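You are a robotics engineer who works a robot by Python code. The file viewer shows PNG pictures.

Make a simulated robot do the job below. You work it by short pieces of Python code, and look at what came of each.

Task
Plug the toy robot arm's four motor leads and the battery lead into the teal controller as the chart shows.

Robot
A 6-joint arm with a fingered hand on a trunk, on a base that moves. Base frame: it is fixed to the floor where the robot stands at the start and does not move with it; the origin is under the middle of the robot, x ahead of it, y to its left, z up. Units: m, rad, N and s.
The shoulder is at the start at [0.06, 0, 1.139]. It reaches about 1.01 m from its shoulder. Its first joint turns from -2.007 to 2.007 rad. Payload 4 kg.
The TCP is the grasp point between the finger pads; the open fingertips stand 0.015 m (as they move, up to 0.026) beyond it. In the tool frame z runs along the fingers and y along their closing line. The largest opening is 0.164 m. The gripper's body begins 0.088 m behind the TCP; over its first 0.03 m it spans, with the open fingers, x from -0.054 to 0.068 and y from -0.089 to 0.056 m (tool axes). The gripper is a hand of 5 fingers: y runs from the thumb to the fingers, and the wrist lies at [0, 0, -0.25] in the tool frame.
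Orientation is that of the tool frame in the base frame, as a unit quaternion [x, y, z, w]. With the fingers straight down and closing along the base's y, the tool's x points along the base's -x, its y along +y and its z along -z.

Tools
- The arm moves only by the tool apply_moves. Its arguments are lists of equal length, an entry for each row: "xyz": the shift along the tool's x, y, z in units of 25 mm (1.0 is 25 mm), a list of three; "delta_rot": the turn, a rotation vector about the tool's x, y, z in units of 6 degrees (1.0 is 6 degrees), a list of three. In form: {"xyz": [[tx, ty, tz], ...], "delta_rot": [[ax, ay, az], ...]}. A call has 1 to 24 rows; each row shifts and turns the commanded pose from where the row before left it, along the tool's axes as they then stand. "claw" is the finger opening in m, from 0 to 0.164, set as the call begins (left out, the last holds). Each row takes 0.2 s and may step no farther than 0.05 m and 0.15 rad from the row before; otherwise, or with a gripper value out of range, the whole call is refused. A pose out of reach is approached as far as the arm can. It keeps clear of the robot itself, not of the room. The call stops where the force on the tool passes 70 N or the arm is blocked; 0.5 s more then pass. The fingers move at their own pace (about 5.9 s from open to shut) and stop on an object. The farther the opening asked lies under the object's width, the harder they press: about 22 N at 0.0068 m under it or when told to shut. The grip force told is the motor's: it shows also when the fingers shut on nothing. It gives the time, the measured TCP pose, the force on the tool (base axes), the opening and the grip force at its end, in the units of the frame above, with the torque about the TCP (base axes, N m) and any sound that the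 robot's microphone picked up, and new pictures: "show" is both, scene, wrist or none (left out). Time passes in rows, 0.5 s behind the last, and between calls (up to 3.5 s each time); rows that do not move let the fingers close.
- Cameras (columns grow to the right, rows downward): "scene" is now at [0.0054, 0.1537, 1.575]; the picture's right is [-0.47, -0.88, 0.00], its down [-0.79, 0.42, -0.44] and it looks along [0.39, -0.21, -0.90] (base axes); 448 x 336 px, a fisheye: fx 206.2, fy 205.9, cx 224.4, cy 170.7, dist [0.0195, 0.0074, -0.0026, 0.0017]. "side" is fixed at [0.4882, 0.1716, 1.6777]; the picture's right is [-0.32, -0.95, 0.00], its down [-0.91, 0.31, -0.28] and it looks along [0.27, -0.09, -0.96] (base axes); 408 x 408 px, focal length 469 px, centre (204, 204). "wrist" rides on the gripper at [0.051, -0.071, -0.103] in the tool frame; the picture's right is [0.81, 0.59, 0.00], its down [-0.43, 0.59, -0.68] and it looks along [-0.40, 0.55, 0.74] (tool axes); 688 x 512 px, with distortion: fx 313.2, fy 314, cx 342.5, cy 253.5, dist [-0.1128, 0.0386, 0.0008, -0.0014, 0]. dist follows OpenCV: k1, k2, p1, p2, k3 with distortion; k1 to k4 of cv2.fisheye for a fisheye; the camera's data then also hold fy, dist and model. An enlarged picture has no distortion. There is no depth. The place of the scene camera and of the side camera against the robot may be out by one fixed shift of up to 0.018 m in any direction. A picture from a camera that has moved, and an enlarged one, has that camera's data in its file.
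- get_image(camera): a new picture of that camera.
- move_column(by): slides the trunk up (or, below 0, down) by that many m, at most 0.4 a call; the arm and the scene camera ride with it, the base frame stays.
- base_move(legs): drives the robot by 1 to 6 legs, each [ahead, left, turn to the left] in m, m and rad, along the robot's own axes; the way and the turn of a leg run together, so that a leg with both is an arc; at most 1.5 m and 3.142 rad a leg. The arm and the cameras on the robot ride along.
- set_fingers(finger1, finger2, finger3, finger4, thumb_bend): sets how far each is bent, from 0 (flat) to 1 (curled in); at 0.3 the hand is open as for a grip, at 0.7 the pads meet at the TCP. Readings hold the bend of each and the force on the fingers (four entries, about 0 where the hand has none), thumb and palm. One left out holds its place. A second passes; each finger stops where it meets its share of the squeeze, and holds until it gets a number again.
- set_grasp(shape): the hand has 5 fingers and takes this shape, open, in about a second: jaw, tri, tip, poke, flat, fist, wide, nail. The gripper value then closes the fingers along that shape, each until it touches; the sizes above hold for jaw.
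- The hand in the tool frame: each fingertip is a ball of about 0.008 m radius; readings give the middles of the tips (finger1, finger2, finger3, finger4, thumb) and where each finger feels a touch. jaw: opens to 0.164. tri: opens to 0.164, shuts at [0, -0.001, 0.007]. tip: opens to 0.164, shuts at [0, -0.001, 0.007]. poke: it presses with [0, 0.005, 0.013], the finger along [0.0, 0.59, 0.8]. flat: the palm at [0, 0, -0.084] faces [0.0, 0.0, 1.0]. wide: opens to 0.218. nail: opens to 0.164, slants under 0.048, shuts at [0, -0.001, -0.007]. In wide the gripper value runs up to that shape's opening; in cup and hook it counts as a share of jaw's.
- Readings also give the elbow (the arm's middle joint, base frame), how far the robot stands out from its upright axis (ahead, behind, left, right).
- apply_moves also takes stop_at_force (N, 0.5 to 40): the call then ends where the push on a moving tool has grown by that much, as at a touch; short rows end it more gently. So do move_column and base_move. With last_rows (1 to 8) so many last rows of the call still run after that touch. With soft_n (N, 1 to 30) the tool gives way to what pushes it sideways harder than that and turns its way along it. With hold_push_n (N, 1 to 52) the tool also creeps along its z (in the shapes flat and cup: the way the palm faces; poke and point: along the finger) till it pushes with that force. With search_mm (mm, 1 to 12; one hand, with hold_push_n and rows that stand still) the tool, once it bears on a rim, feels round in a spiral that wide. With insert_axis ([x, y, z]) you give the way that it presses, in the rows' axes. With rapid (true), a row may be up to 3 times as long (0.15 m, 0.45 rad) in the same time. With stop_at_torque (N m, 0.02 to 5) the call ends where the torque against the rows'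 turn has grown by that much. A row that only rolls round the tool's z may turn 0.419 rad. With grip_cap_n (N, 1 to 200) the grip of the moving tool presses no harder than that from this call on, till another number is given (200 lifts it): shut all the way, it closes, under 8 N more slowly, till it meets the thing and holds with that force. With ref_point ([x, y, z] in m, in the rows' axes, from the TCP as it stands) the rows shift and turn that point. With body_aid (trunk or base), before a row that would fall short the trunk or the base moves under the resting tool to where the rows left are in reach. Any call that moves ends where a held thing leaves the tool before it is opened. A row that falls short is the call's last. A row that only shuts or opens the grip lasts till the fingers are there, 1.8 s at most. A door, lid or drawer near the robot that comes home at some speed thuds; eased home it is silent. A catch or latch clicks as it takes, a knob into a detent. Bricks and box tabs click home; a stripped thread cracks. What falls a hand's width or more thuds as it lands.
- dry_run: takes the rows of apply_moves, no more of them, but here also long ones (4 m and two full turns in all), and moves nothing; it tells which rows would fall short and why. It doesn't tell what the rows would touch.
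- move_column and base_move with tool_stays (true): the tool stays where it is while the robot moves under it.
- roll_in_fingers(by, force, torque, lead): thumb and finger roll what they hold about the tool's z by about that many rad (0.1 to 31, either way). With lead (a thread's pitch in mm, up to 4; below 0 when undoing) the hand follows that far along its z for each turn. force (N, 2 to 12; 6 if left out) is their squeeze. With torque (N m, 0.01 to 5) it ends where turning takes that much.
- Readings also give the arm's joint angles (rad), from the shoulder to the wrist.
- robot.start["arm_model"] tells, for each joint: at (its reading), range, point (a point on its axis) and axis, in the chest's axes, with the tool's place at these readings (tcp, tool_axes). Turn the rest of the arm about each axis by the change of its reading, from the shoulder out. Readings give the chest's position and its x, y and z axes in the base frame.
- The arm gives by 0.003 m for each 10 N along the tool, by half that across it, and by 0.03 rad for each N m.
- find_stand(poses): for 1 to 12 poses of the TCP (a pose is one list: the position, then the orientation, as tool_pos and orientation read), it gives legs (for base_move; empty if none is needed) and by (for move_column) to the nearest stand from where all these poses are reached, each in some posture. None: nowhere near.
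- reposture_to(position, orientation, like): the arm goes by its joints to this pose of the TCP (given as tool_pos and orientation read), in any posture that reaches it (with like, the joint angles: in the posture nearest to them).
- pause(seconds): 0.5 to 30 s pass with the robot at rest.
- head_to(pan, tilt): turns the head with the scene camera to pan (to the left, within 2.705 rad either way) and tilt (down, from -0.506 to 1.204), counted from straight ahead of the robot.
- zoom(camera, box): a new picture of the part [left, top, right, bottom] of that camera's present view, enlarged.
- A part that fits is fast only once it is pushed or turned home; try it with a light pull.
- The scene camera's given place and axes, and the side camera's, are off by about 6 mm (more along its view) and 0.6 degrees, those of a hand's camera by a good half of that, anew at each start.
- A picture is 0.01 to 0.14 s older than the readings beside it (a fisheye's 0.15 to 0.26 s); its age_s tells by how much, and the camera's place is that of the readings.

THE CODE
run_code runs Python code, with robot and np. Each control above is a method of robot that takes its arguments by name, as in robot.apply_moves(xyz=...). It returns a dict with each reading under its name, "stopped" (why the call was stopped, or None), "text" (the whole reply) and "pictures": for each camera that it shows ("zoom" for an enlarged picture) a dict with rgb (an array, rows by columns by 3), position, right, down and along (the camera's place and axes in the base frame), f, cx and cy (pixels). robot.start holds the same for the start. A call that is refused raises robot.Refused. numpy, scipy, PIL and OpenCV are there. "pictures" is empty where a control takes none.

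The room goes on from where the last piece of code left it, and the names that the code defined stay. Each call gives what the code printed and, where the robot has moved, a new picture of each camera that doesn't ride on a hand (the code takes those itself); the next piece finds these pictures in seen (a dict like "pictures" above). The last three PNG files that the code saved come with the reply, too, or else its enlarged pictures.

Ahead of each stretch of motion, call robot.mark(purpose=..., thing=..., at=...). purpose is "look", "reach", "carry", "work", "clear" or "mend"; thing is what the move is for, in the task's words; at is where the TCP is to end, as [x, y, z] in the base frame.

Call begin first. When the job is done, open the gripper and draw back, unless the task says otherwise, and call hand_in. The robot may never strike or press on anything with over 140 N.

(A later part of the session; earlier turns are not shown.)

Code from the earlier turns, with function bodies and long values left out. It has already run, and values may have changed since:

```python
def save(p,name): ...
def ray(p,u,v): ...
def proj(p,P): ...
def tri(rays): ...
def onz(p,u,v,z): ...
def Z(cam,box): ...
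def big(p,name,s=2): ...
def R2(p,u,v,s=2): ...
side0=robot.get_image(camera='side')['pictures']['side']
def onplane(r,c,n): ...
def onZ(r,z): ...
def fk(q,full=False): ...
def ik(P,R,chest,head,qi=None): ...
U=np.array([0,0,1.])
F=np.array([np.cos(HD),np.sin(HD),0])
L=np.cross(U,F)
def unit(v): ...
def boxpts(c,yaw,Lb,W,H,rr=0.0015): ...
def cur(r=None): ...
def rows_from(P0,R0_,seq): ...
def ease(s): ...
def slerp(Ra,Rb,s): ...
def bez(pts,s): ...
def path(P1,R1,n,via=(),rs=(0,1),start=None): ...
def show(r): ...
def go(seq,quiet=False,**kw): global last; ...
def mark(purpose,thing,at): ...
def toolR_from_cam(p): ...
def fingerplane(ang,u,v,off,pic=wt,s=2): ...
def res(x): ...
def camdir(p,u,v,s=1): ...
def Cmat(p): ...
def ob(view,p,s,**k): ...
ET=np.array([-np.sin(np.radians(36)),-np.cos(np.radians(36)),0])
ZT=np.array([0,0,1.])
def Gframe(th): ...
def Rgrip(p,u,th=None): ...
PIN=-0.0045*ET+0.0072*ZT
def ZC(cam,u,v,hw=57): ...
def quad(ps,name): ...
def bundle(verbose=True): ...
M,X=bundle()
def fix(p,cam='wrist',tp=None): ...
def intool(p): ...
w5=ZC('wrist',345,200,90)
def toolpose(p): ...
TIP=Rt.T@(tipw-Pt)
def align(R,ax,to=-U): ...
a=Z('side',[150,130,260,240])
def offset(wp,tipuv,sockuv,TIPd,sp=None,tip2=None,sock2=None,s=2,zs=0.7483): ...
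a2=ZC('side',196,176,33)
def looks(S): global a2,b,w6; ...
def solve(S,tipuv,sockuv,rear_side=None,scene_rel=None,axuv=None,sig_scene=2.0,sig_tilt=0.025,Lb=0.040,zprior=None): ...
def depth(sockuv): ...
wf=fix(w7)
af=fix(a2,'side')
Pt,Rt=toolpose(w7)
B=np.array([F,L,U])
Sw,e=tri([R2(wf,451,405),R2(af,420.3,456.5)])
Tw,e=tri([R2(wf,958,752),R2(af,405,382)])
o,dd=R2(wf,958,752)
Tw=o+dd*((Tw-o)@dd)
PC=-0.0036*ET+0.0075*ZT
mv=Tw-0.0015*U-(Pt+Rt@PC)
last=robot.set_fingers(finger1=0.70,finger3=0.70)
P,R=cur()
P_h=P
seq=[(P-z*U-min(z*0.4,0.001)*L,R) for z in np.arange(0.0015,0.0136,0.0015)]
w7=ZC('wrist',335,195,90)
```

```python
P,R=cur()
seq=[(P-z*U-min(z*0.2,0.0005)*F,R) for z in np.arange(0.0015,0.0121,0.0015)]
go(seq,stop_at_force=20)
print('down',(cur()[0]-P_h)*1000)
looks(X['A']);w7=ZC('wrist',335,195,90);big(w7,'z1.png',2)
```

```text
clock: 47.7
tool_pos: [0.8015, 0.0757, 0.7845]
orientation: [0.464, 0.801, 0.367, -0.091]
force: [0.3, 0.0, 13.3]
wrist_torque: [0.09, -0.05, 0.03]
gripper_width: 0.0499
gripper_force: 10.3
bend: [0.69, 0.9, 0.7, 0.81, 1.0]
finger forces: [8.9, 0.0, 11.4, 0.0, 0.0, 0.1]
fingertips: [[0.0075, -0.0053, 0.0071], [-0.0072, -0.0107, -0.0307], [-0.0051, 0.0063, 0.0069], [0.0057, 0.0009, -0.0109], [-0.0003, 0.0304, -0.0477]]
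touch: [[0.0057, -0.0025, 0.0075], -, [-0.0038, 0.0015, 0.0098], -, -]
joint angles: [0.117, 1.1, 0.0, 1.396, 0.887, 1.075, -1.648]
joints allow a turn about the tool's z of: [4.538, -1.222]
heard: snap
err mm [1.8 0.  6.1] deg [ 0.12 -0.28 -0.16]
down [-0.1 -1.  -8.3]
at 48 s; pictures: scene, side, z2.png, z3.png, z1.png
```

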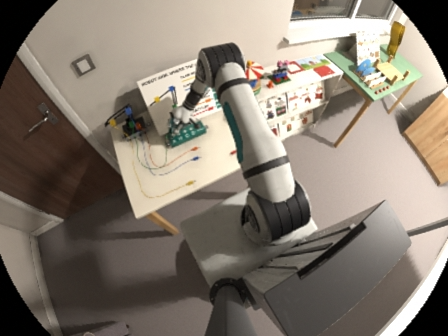

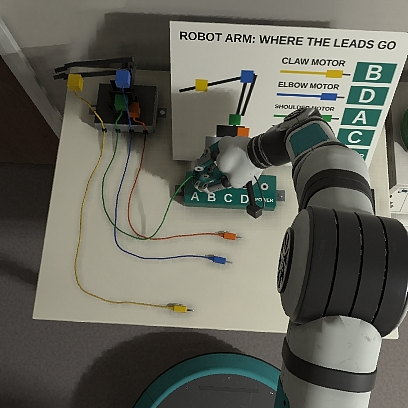

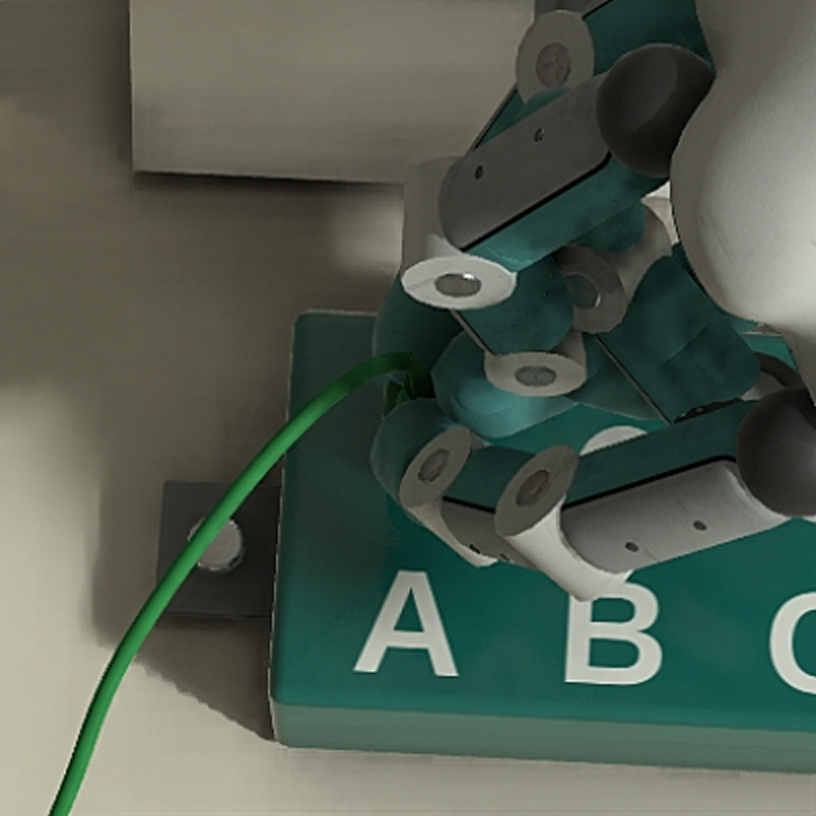

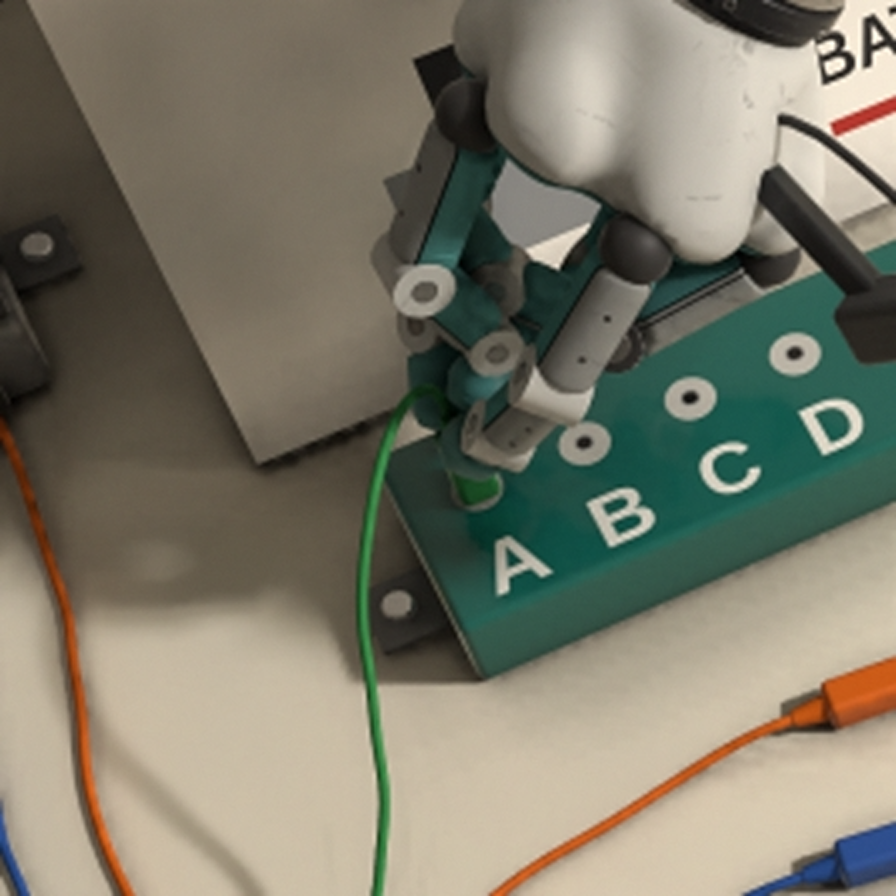

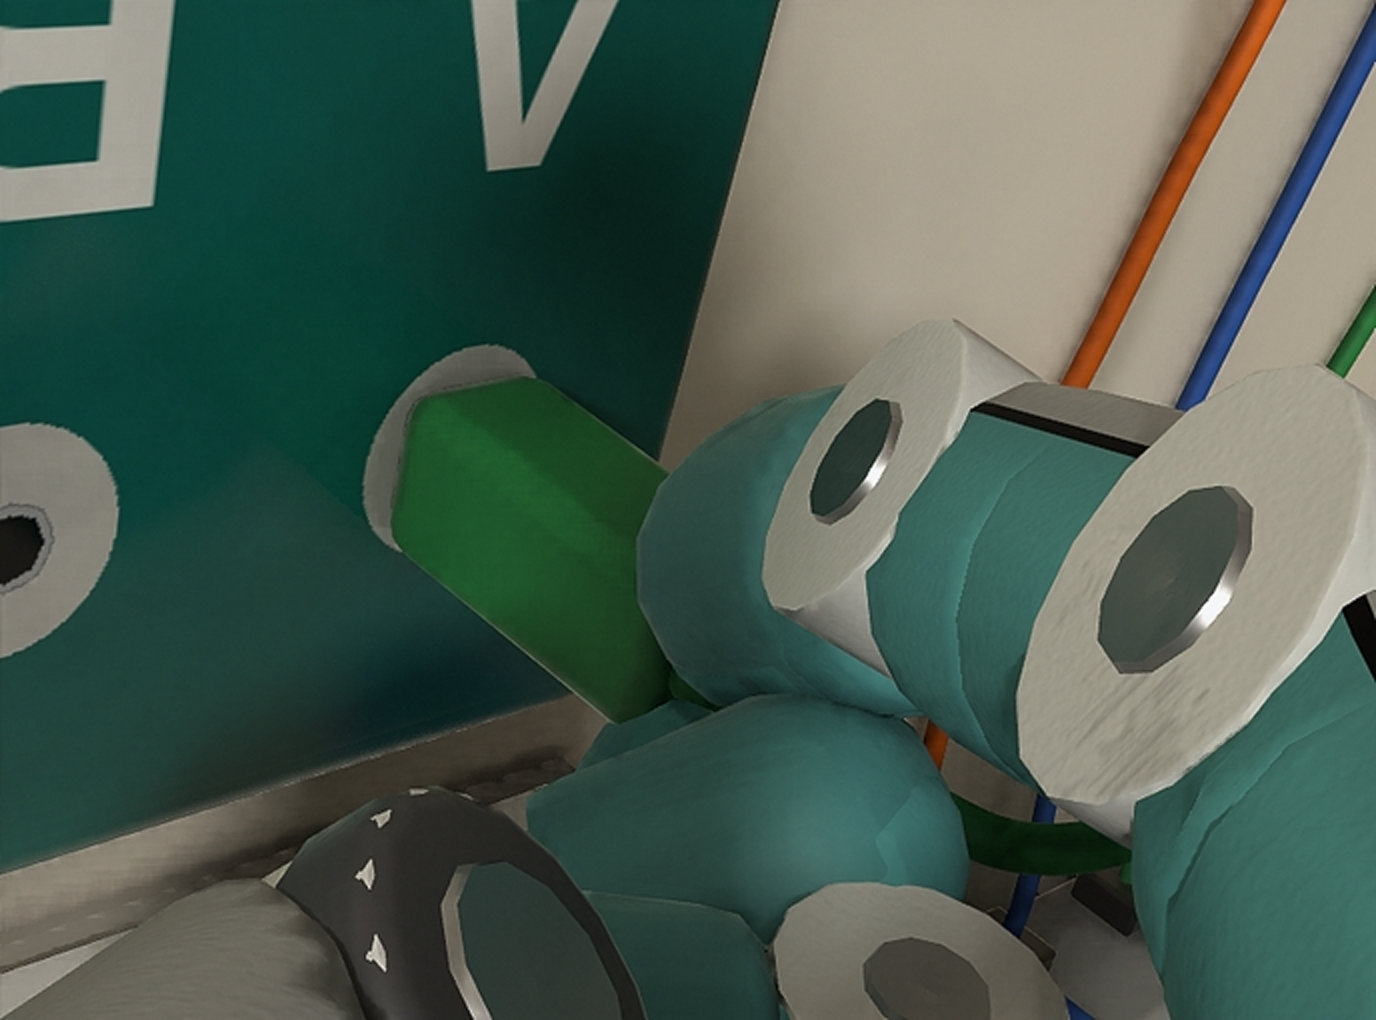

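```python
P,R=cur()
mark('work','light pull on the green lead in socket A',P-0.011*U)
go([(P+0.003*U,R),(P+0.006*U,R)],quiet=True);print(last['force'],last['tool_pos'])
last=robot.set_fingers(finger1=0.652,finger3=0.652);print(last['fingertips'])
P,R=cur()
go(path(P-0.0135*U-0.002*L,R,4),quiet=True);print(last['force'],last['finger forces'],last['tool_pos'])
looks(X['A']);w7=ZC('wrist',335,195,90);big(w7,'z1.png',2)
```

```text
err mm [-1.3  0.6 -3.7] deg [-0.1   0.1  -0.08]
[2.4, 1.1, 5.0] [0.8002, 0.0763, 0.7868]
[[0.0173, -0.0064, 0.0061], [-0.0072, -0.0107, -0.0307], [-0.0113, 0.0144, 0.007], [0.0057, 0.0009, -0.0109], [0.0001, 0.0295, -0.0483]]
err mm [ 0.4 -1.9  0.1] deg [0. 0. 0.]
[-0.2, -0.8, -0.3] [0.0, 0.1, 0.1, 0.0, 0.0, 0.1] [0.7996, 0.0735, 0.7711]
at 51 s; pictures: scene, side, z2.png, z3.png, z1.png
```

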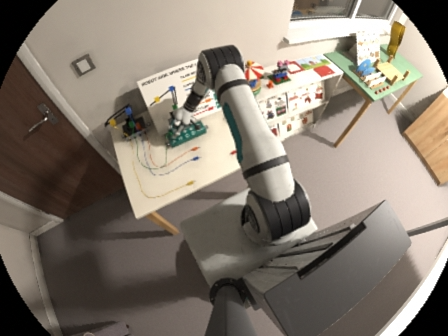

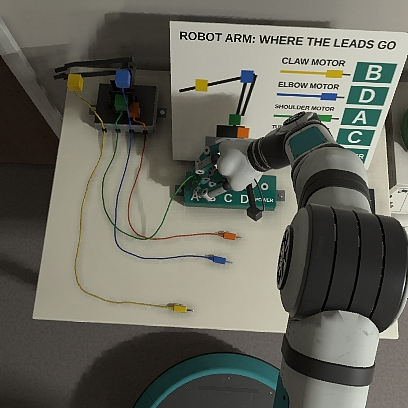

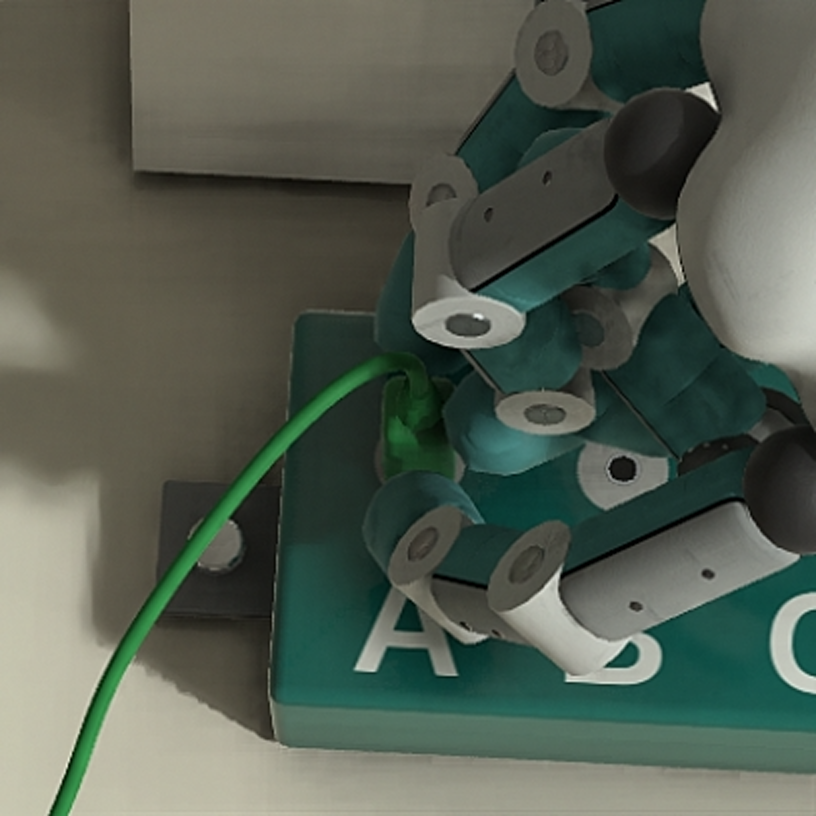

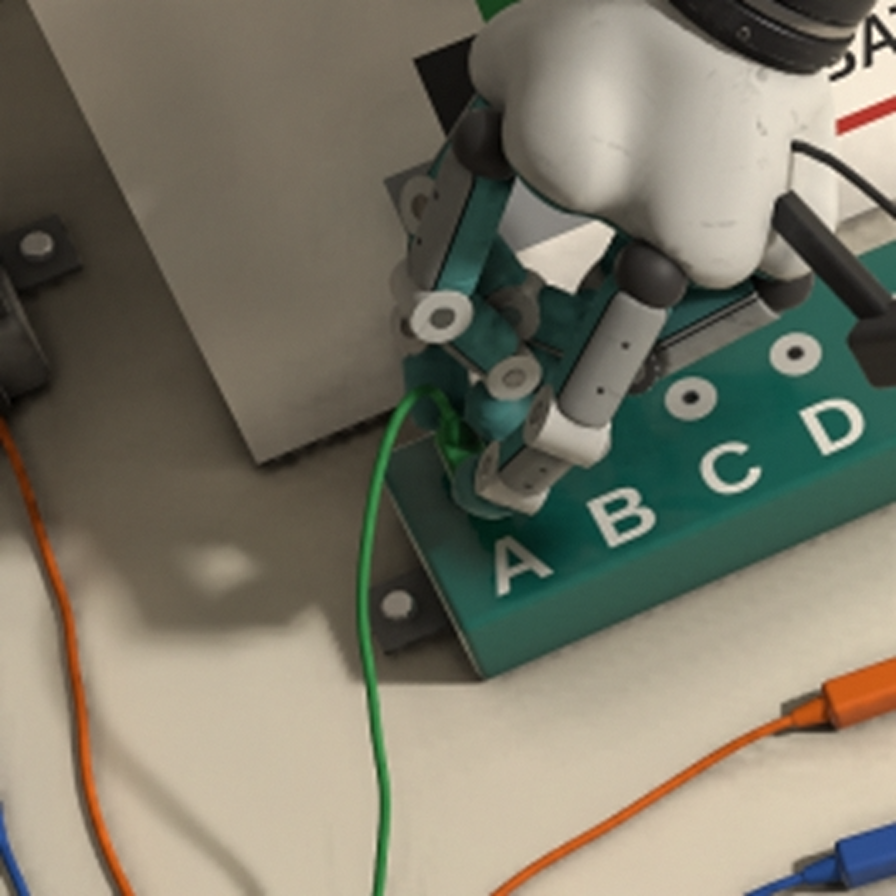

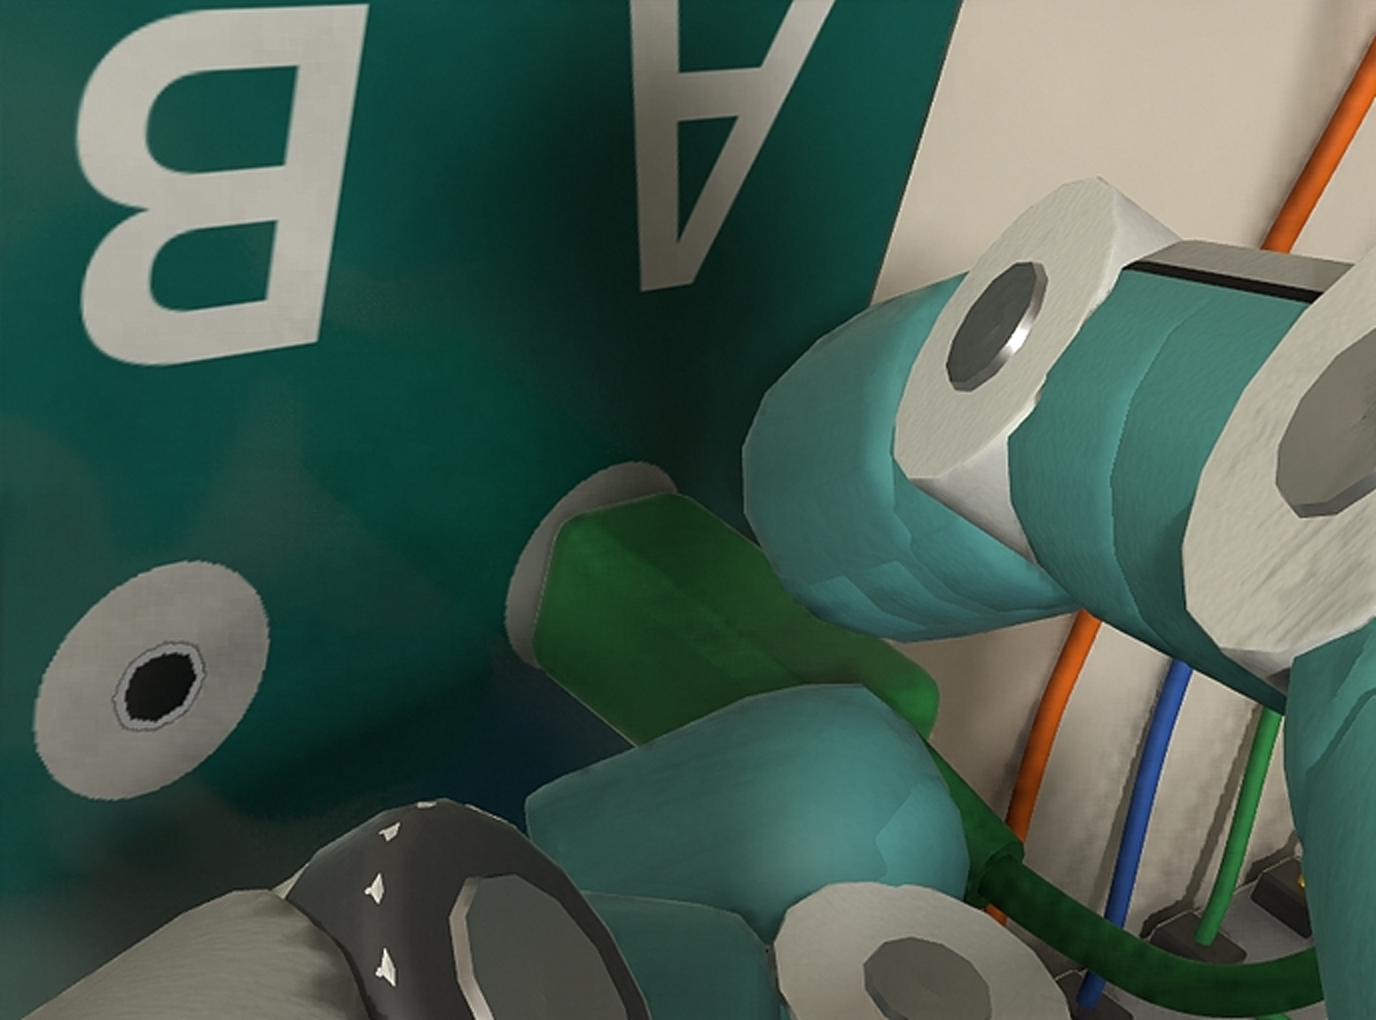

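```python
last=robot.set_fingers(finger1=0.70,finger3=0.70);show(last)
P,R=cur()
go([(P+0.0012*U,R),(P+0.0024*U,R),(P+0.0036*U,R)]);
looks(X['A']);w7=ZC('wrist',335,195,90);big(w7,'z1.png',2)
```

```text
clock: 51.8
tool_pos: [0.8, 0.0737, 0.7734]
orientation: [0.465, 0.802, 0.364, -0.092]
force: [1.0, -2.9, 3.2]
mean force: [0.49, -0.85, 1.6]
wrist_torque: [0.02, -0.05, 0.02]
gripper_width: 0.0513
gripper_force: 5.3
bend: [0.67, 0.9, 0.66, 0.8, 1.0]
finger forces: [4.9, 0.1, 6.1, 0.0, 0.1, 0.1]
fingertips: [[0.0119, -0.0038, 0.0092], [-0.0072, -0.0107, -0.0307], [-0.0072, 0.0116, 0.0106], [0.0057, 0.0009, -0.0109], [-0.0001, 0.0308, -0.0462]]
touch: [[0.0069, -0.0002, 0.0094], -, [-0.0034, 0.0069, 0.0108], -, -]
joint angles: [0.12, 1.119, 0.0, 1.391, 0.887, 1.066, -1.656]
clock: 52.7
tool_pos: [0.7997, 0.0744, 0.774]
orientation: [0.465, 0.802, 0.363, -0.092]
force: [2.5, -1.4, -1.9]
wrist_torque: [-0.01, 0.0, -0.03]
gripper_width: 0.0511
gripper_force: 7.2
bend: [0.67, 0.9, 0.67, 0.8, 1.0]
finger forces: [6.2, 0.1, 8.2, 0.1, 0.0, 0.0]
fingertips: [[0.0122, -0.0055, 0.0072], [-0.0072, -0.0107, -0.0307], [-0.0075, 0.0098, 0.0087], [0.0057, 0.0009, -0.0109], [-0.0001, 0.0308, -0.0462]]
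touch: [[0.0067, -0.001, 0.008], -, [-0.005, 0.0049, 0.009], -, -]
joint angles: [0.119, 1.115, 0.0, 1.395, 0.885, 1.066, -1.655]
joints allow a turn about the tool's z of: [4.538, -1.222]
err mm [-0.3  0.7 -3. ] deg [-0.09  0.05  0.01]
at 53 s; pictures: scene, side, z2.png, z3.png, z1.png
```

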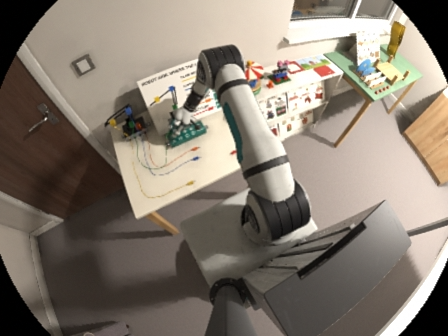

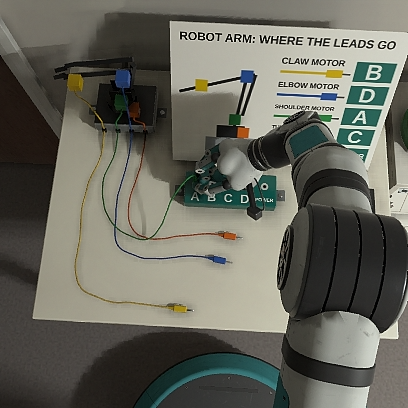

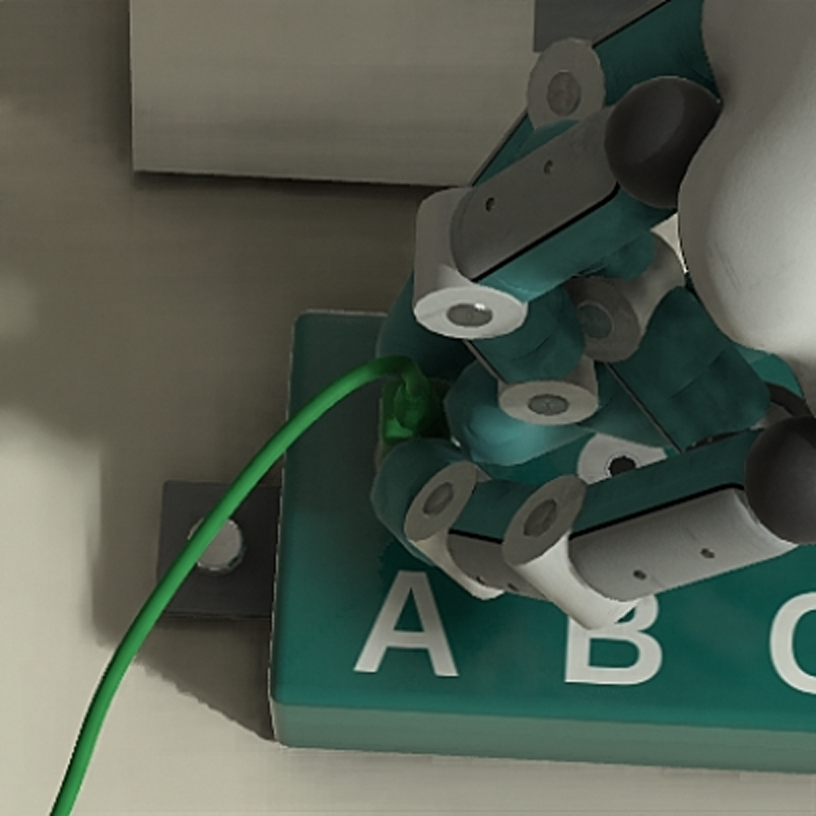

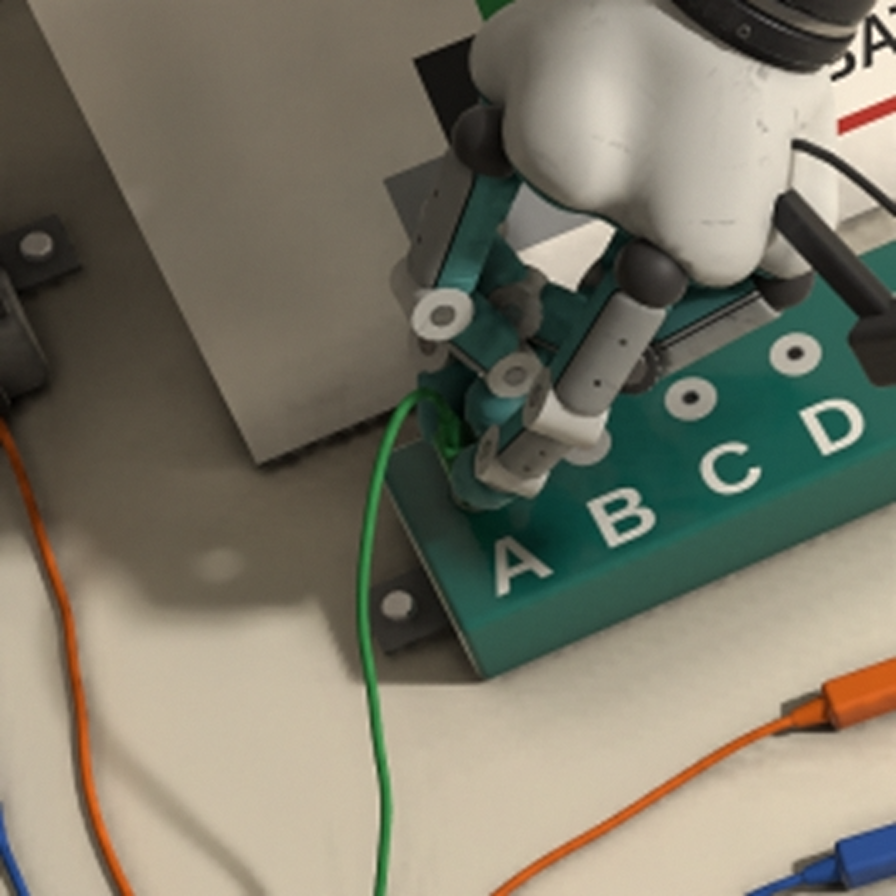

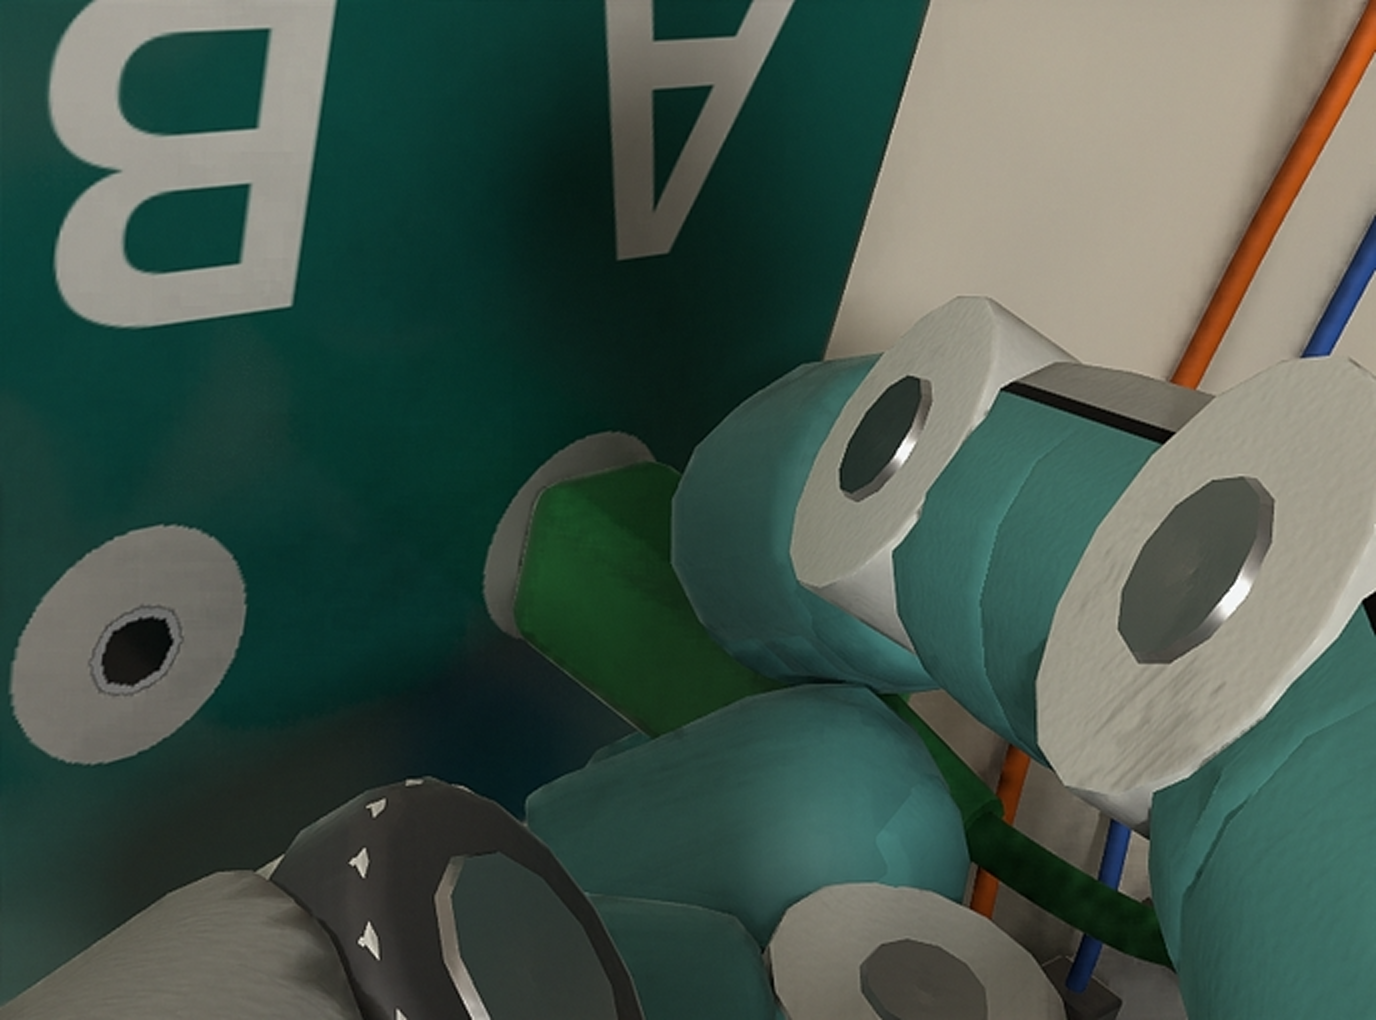

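```python
P,R=cur()
mark('clear','green shoulder motor lead',P+0.03*U-0.03*L)
last=robot.set_fingers(finger1=0.654,finger3=0.654);print(last['fingertips'],last['finger forces'])
def pickpose(tip,tail,back=0.016):
    p=unit((tip-tail)*[1,1,0]);R=Rgrip(p,U);Q=tail+back*p;Q[2]=0.7280
    return Q-R@PIN,R,p
Pk,Rk,pk=pickpose(X['ytip'],X['ytail'].copy(),0.015)
P,R=cur();Ph=Pk+0.016*U-0.004*pk
seq=path(Ph,Rk,24,via=[P+0.04*U-0.075*L,P+0.07*U-0.06*L-0.10*F,Ph+0.06*U],rs=(0.12,0.97))
print(robot.dry_run(**rows_from(*cur(),seq))['text'].split('\n')[0],max(np.linalg.norm(rows_from(*cur(),seq)['delta_rot'],axis=1))*np.radians(6))
print(np.array([B@(p+r_@PIN) for p,r_ in seq])[1::2])
```

```text
[[0.0169, -0.0065, 0.0071], [-0.0072, -0.0107, -0.0307], [-0.0098, 0.0144, 0.0066], [0.0057, 0.0009, -0.0109], [-0.001, 0.0312, -0.048]] [0.0, 0.1, 0.0, 0.0, 0.0, 0.1]
every row is in reach 0.120337160474915
[[0.713  0.3712 0.7762]
 [0.7105 0.3585 0.7838]
 [0.701  0.3435 0.7943]
 [0.6793 0.3334 0.805 ]
 [0.6434 0.3336 0.8122]
 [0.5969 0.3455 0.8129]
 [0.5477 0.365  0.8057]
 [0.5059 0.3853 0.792 ]
 [0.4781 0.4002 0.775 ]
 [0.4649 0.4074 0.7592]
 [0.4613 0.409  0.748 ]
 [0.4611 0.4091 0.744 ]]
at 54 s; pictures: scene, side
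```

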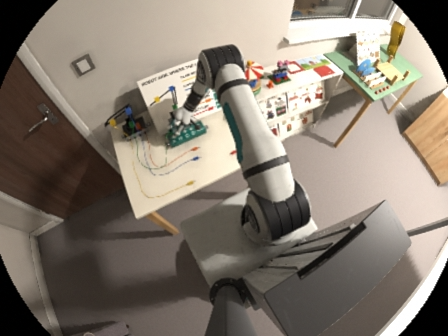

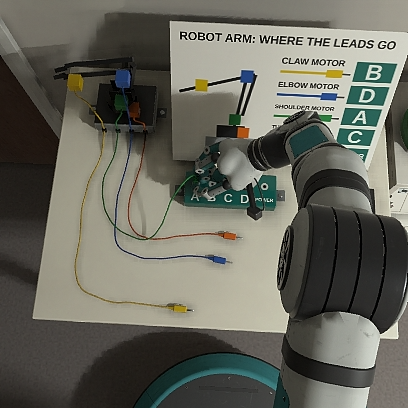

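```python
mark('reach','yellow claw motor lead',Pk)
go(seq)
def lookp(Q):
    global w5,a
    w5=ZC('wrist',345,200,90);big(w5,'z1.png',2)
    u,v=proj(fix(side0,'side'),Q)[0];a=ZC('side',u,v,35);big(a,'z2.png',2)
lookp(X['ytail']+0.02*pk)
print(proj(fix(w5),[X['ytip'],X['ytail']])*2,proj(fix(a,'side'),[X['ytip'],X['ytail']])*2)
Pt,Rt=toolpose(w5);print(proj(fix(a,'side'),Pt+np.array(last['fingertips'])[[0,2]]@Rt.T)*2)
```

```text
clock: 58.9
tool_pos: [0.5817, 0.2083, 0.7506]
orientation: [0.475, 0.788, -0.39, 0.034]
force: [0.4, 0.5, -0.3]
wrist_torque: [-0.01, -0.01, 0.0]
gripper_width: 0.0527
gripper_force: 0.1
bend: [0.65, 0.9, 0.65, 0.81, 1.0]
finger forces: [0.0, 0.1, 0.0, 0.0, 0.0, 0.1]
fingertips: [[0.0169, -0.0065, 0.0071], [-0.0072, -0.0107, -0.0307], [-0.0109, 0.0144, 0.0066], [0.0057, 0.0009, -0.0109], [-0.0004, 0.0296, -0.0482]]
joint angles: [-0.756, 0.981, 0.0, 1.873, -0.611, 1.025, 0.4]
joints allow a turn about the tool's z of: [2.618, -3.316]
err mm [ 0.  -0.1 -1.6] deg [-0.11  0.    0.1 ]
[[499.106  278.5341]
 [998.913  710.9142]] [[593.1227 435.9624]
 [296.7387 399.1655]]
[[335.5714 501.6877]
 [359.5242 288.7525]]
at 59 s; pictures: scene, side, z1.png, z2.png
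```

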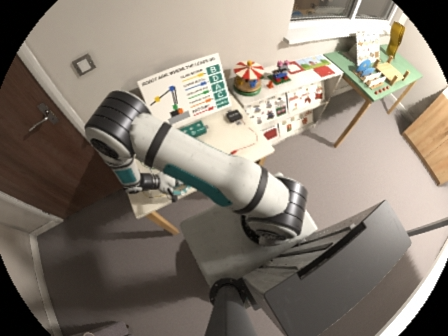

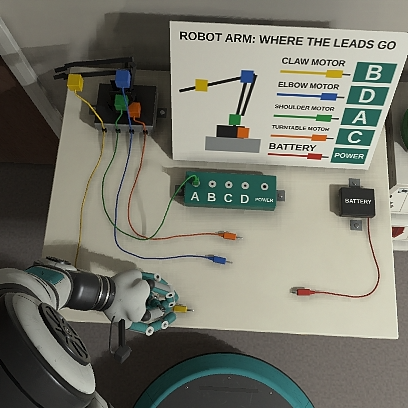

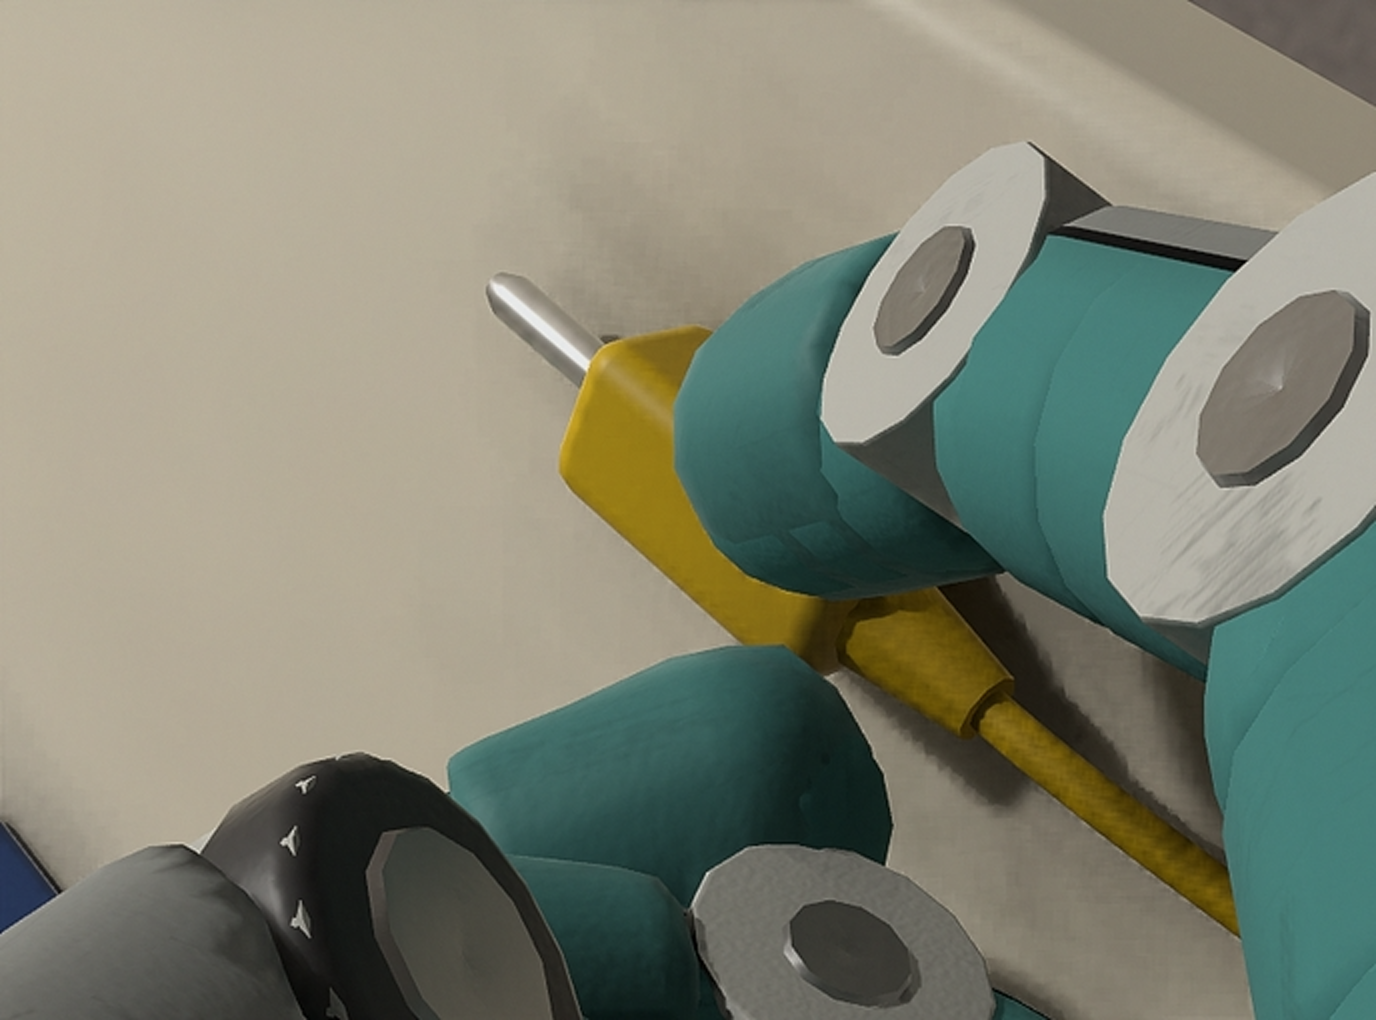

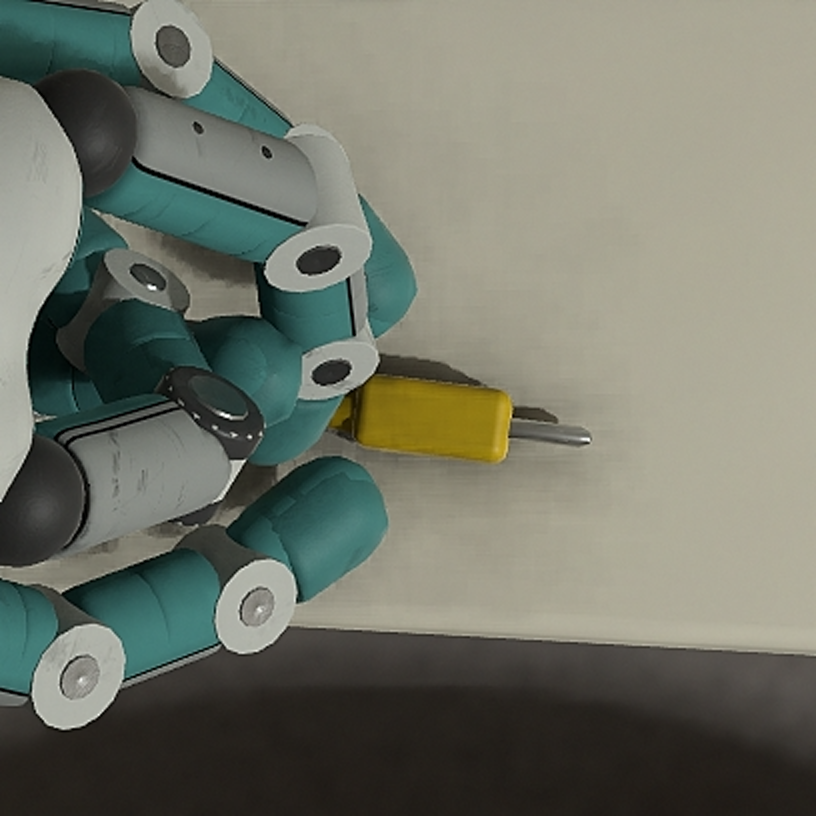

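```python
def relpick(tipuv,tipside,f1uv,f3uv,p):
    Pt,Rt=toolpose(w5);af=fix(a,'side');ft=Pt+np.array(last['fingertips'])[[0,2]]@Rt.T
    mid=np.mean([onZ(R2(af,*uv),f[2]) for uv,f in zip((f1uv,f3uv),ft)],0)
    T=onZ(R2(af,*tipside),0.7248);Bp=np.array([p,np.cross(U,p),U])
    print('side: tip from finger mid (axial,lat,up) mm',Bp@(T-mid)*1000,'hand offset',Bp@(mid-ft.mean(0))*1000)
    Tw=onZ(R2(fix(w5),*tipuv),0.7248);print('wrist:',Bp@(Tw-ft.mean(0))*1000,'tool z',Pt[2])
relpick((494,281),(593,438),(339,507),(366,289),pk)
P,R=cur()
seq=[(P+a_*pk-b_*U-0.0003*np.cross(U,pk),R) for a_,b_ in ((0.002,0.003),(0.0045,0.007),(0.0055,0.0105),(0.0055,0.0125),(0.0055,0.0137),(0.0055,0.0147),(0.0055,0.0157),(0.0055,0.0167))]
go(seq,stop_at_force=2)
lookp(X['ytail']+0.02*pk)
```

```text
side: tip from finger mid (axial,lat,up) mm [ 40.0753  -0.5932 -16.9379] hand offset [ 0.7856 -0.2733  0.    ]
wrist: [ 40.9359  -0.4699 -16.9379] tool z 0.7500642917956843
clock: 60.9
tool_pos: [0.5792, 0.2051, 0.7382]
orientation: [0.475, 0.788, -0.39, 0.034]
force: [-0.3, 2.0, 4.9]
wrist_torque: [0.0, -0.03, -0.04]
gripper_width: 0.0514
gripper_force: 2.2
bend: [0.65, 0.9, 0.65, 0.81, 1.0]
finger forces: [2.4, 0.0, 2.4, 0.1, 0.1, 0.1]
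fingertips: [[0.0165, -0.0058, 0.006], [-0.0072, -0.0107, -0.0307], [-0.0115, 0.0153, 0.0078], [0.0057, 0.0009, -0.0109], [-0.0003, 0.0298, -0.0476]]
touch: [[0.0177, -0.0001, 0.0152], -, [-0.0062, 0.0177, 0.016], -, -]
joint angles: [-0.749, 1.011, 0.0, 1.864, -0.625, 1.007, 0.412]
joints allow a turn about the tool's z of: [2.443, -3.316]
stopped in row 7: the force on the tool changed by as much as was asked; the commanded pose now lies on the row's line, as far along as the tool got
err mm [0.2 1.6 4.3] deg [0. 0. 0.]
at 61 s; pictures: scene, side, z1.png, z2.png
```

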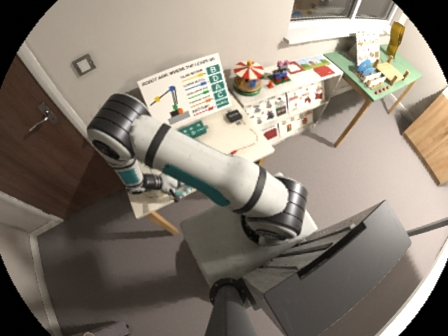

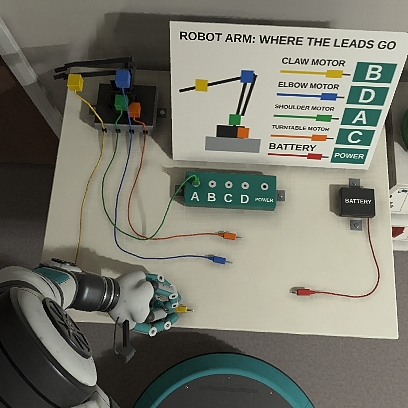

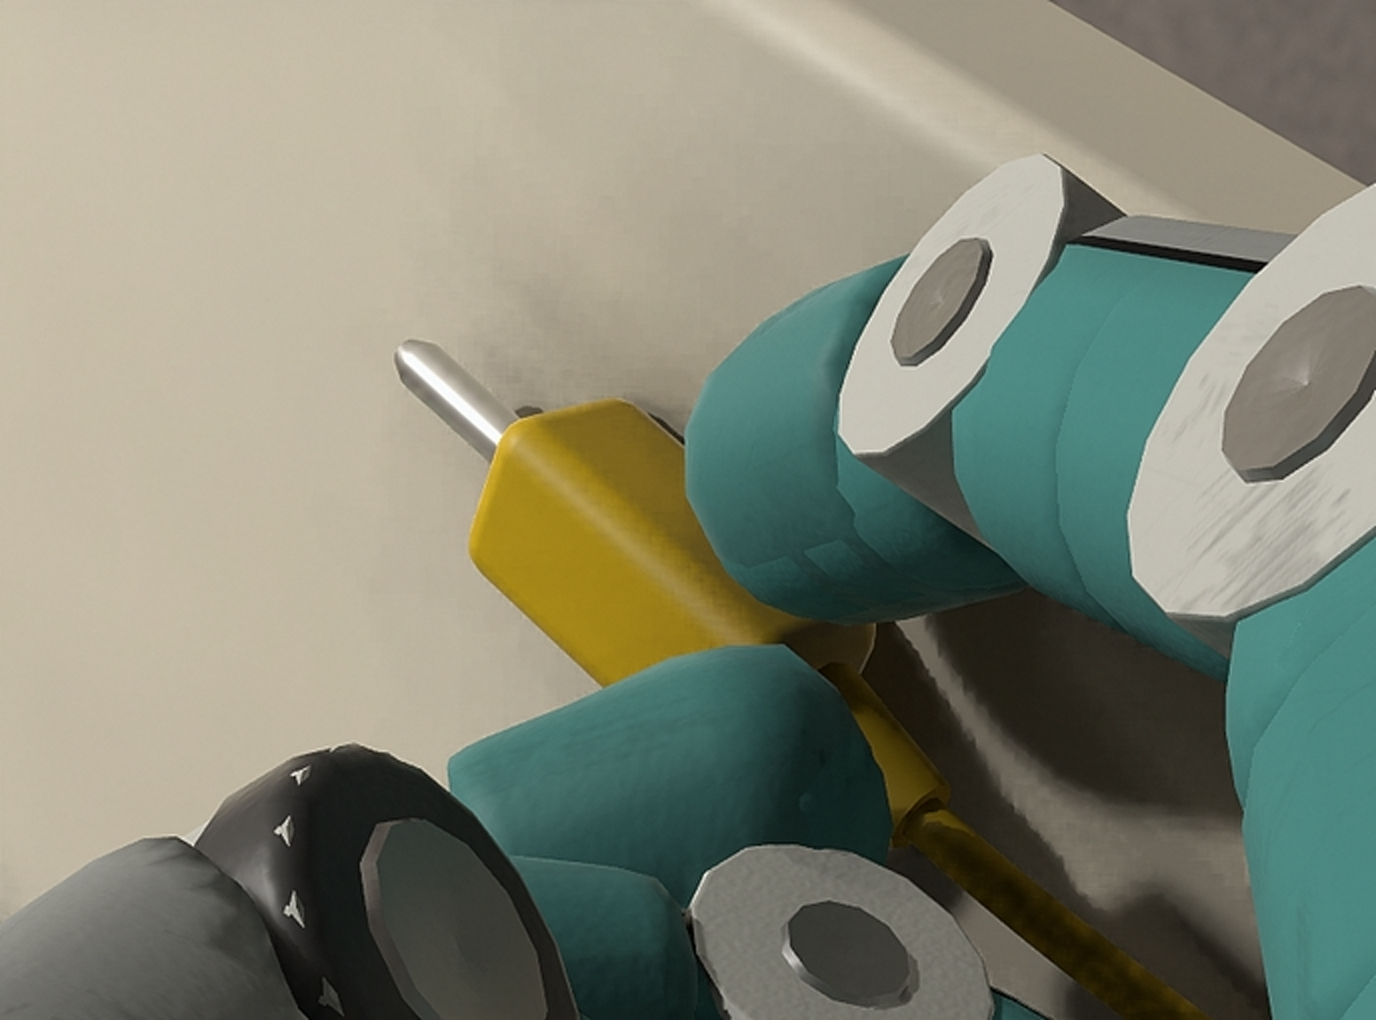

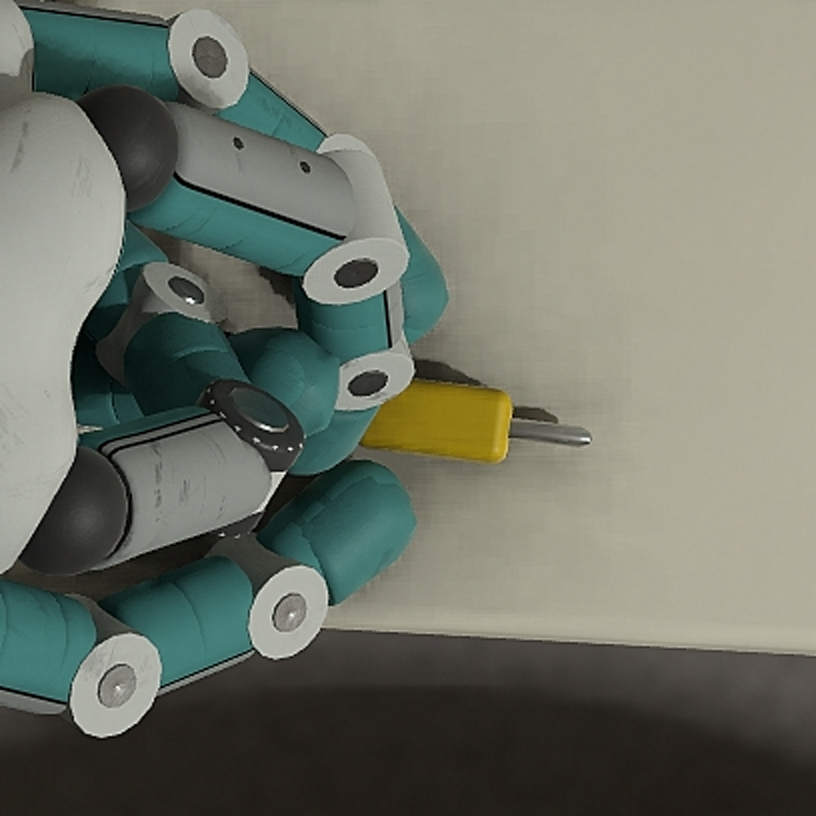

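```python
last=robot.set_fingers(finger1=0.70,finger3=0.70);show(last)
P,R=cur()
if min(last['finger forces'][0],last['finger forces'][2])>3:
    mark('carry','yellow claw motor lead to socket B',X['B']-Rgrip(-U,-L)@TIP)
    go(path(P+0.035*U+0.012*F-0.006*L,R,5,via=[P+0.02*U]))
lookp(cur()[0]+cur()[1]@(0.5*(PIN+TIP)))
```

```text
clock: 62.2
tool_pos: [0.5791, 0.2051, 0.7377]
orientation: [0.475, 0.789, -0.389, 0.035]
force: [-1.7, 0.0, 2.4]
mean force: [0.23, 0.59, 2.6]
wrist_torque: [-0.01, 0.03, 0.01]
gripper_width: 0.0515
gripper_force: 6.9
bend: [0.68, 0.9, 0.66, 0.81, 1.0]
finger forces: [7.1, 0.1, 6.6, 0.0, 0.0, 0.0]
fingertips: [[0.0095, -0.0028, 0.0075], [-0.0072, -0.0107, -0.0307], [-0.0091, 0.012, 0.0083], [0.0057, 0.0009, -0.0109], [-0.0003, 0.031, -0.0478]]
touch: [[0.0076, 0.0008, 0.0052], -, [-0.0049, 0.0113, 0.0107], -, -]
joint angles: [-0.749, 1.012, 0.0, 1.866, -0.625, 1.005, 0.414]
clock: 63.7
tool_pos: [0.5886, 0.1951, 0.7725]
orientation: [0.475, 0.789, -0.388, 0.033]
force: [-0.2, 0.1, -0.9]
wrist_torque: [-0.01, 0.01, 0.02]
gripper_width: 0.0503
gripper_force: 2.2
bend: [0.69, 0.9, 0.65, 0.81, 1.0]
finger forces: [3.2, 0.0, 2.1, 0.0, 0.0, 0.0]
fingertips: [[0.0084, -0.0041, 0.0078], [-0.0072, -0.0107, -0.0307], [-0.008, 0.0137, 0.009], [0.0064, 0.0017, -0.011], [-0.0005, 0.0311, -0.0475]]
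touch: [[0.0084, -0.0001, 0.0032], -, [-0.0037, 0.0088, 0.009], -, -]
joint angles: [-0.723, 0.925, 0.0, 1.901, -0.627, 1.042, 0.37]
joints allow a turn about the tool's z of: [2.618, -3.316]
err mm [ 0.6  0.1 -0.2] deg [ 0.2   0.13 -0.09]
at 64 s; pictures: scene, side, z1.png, z2.png
```

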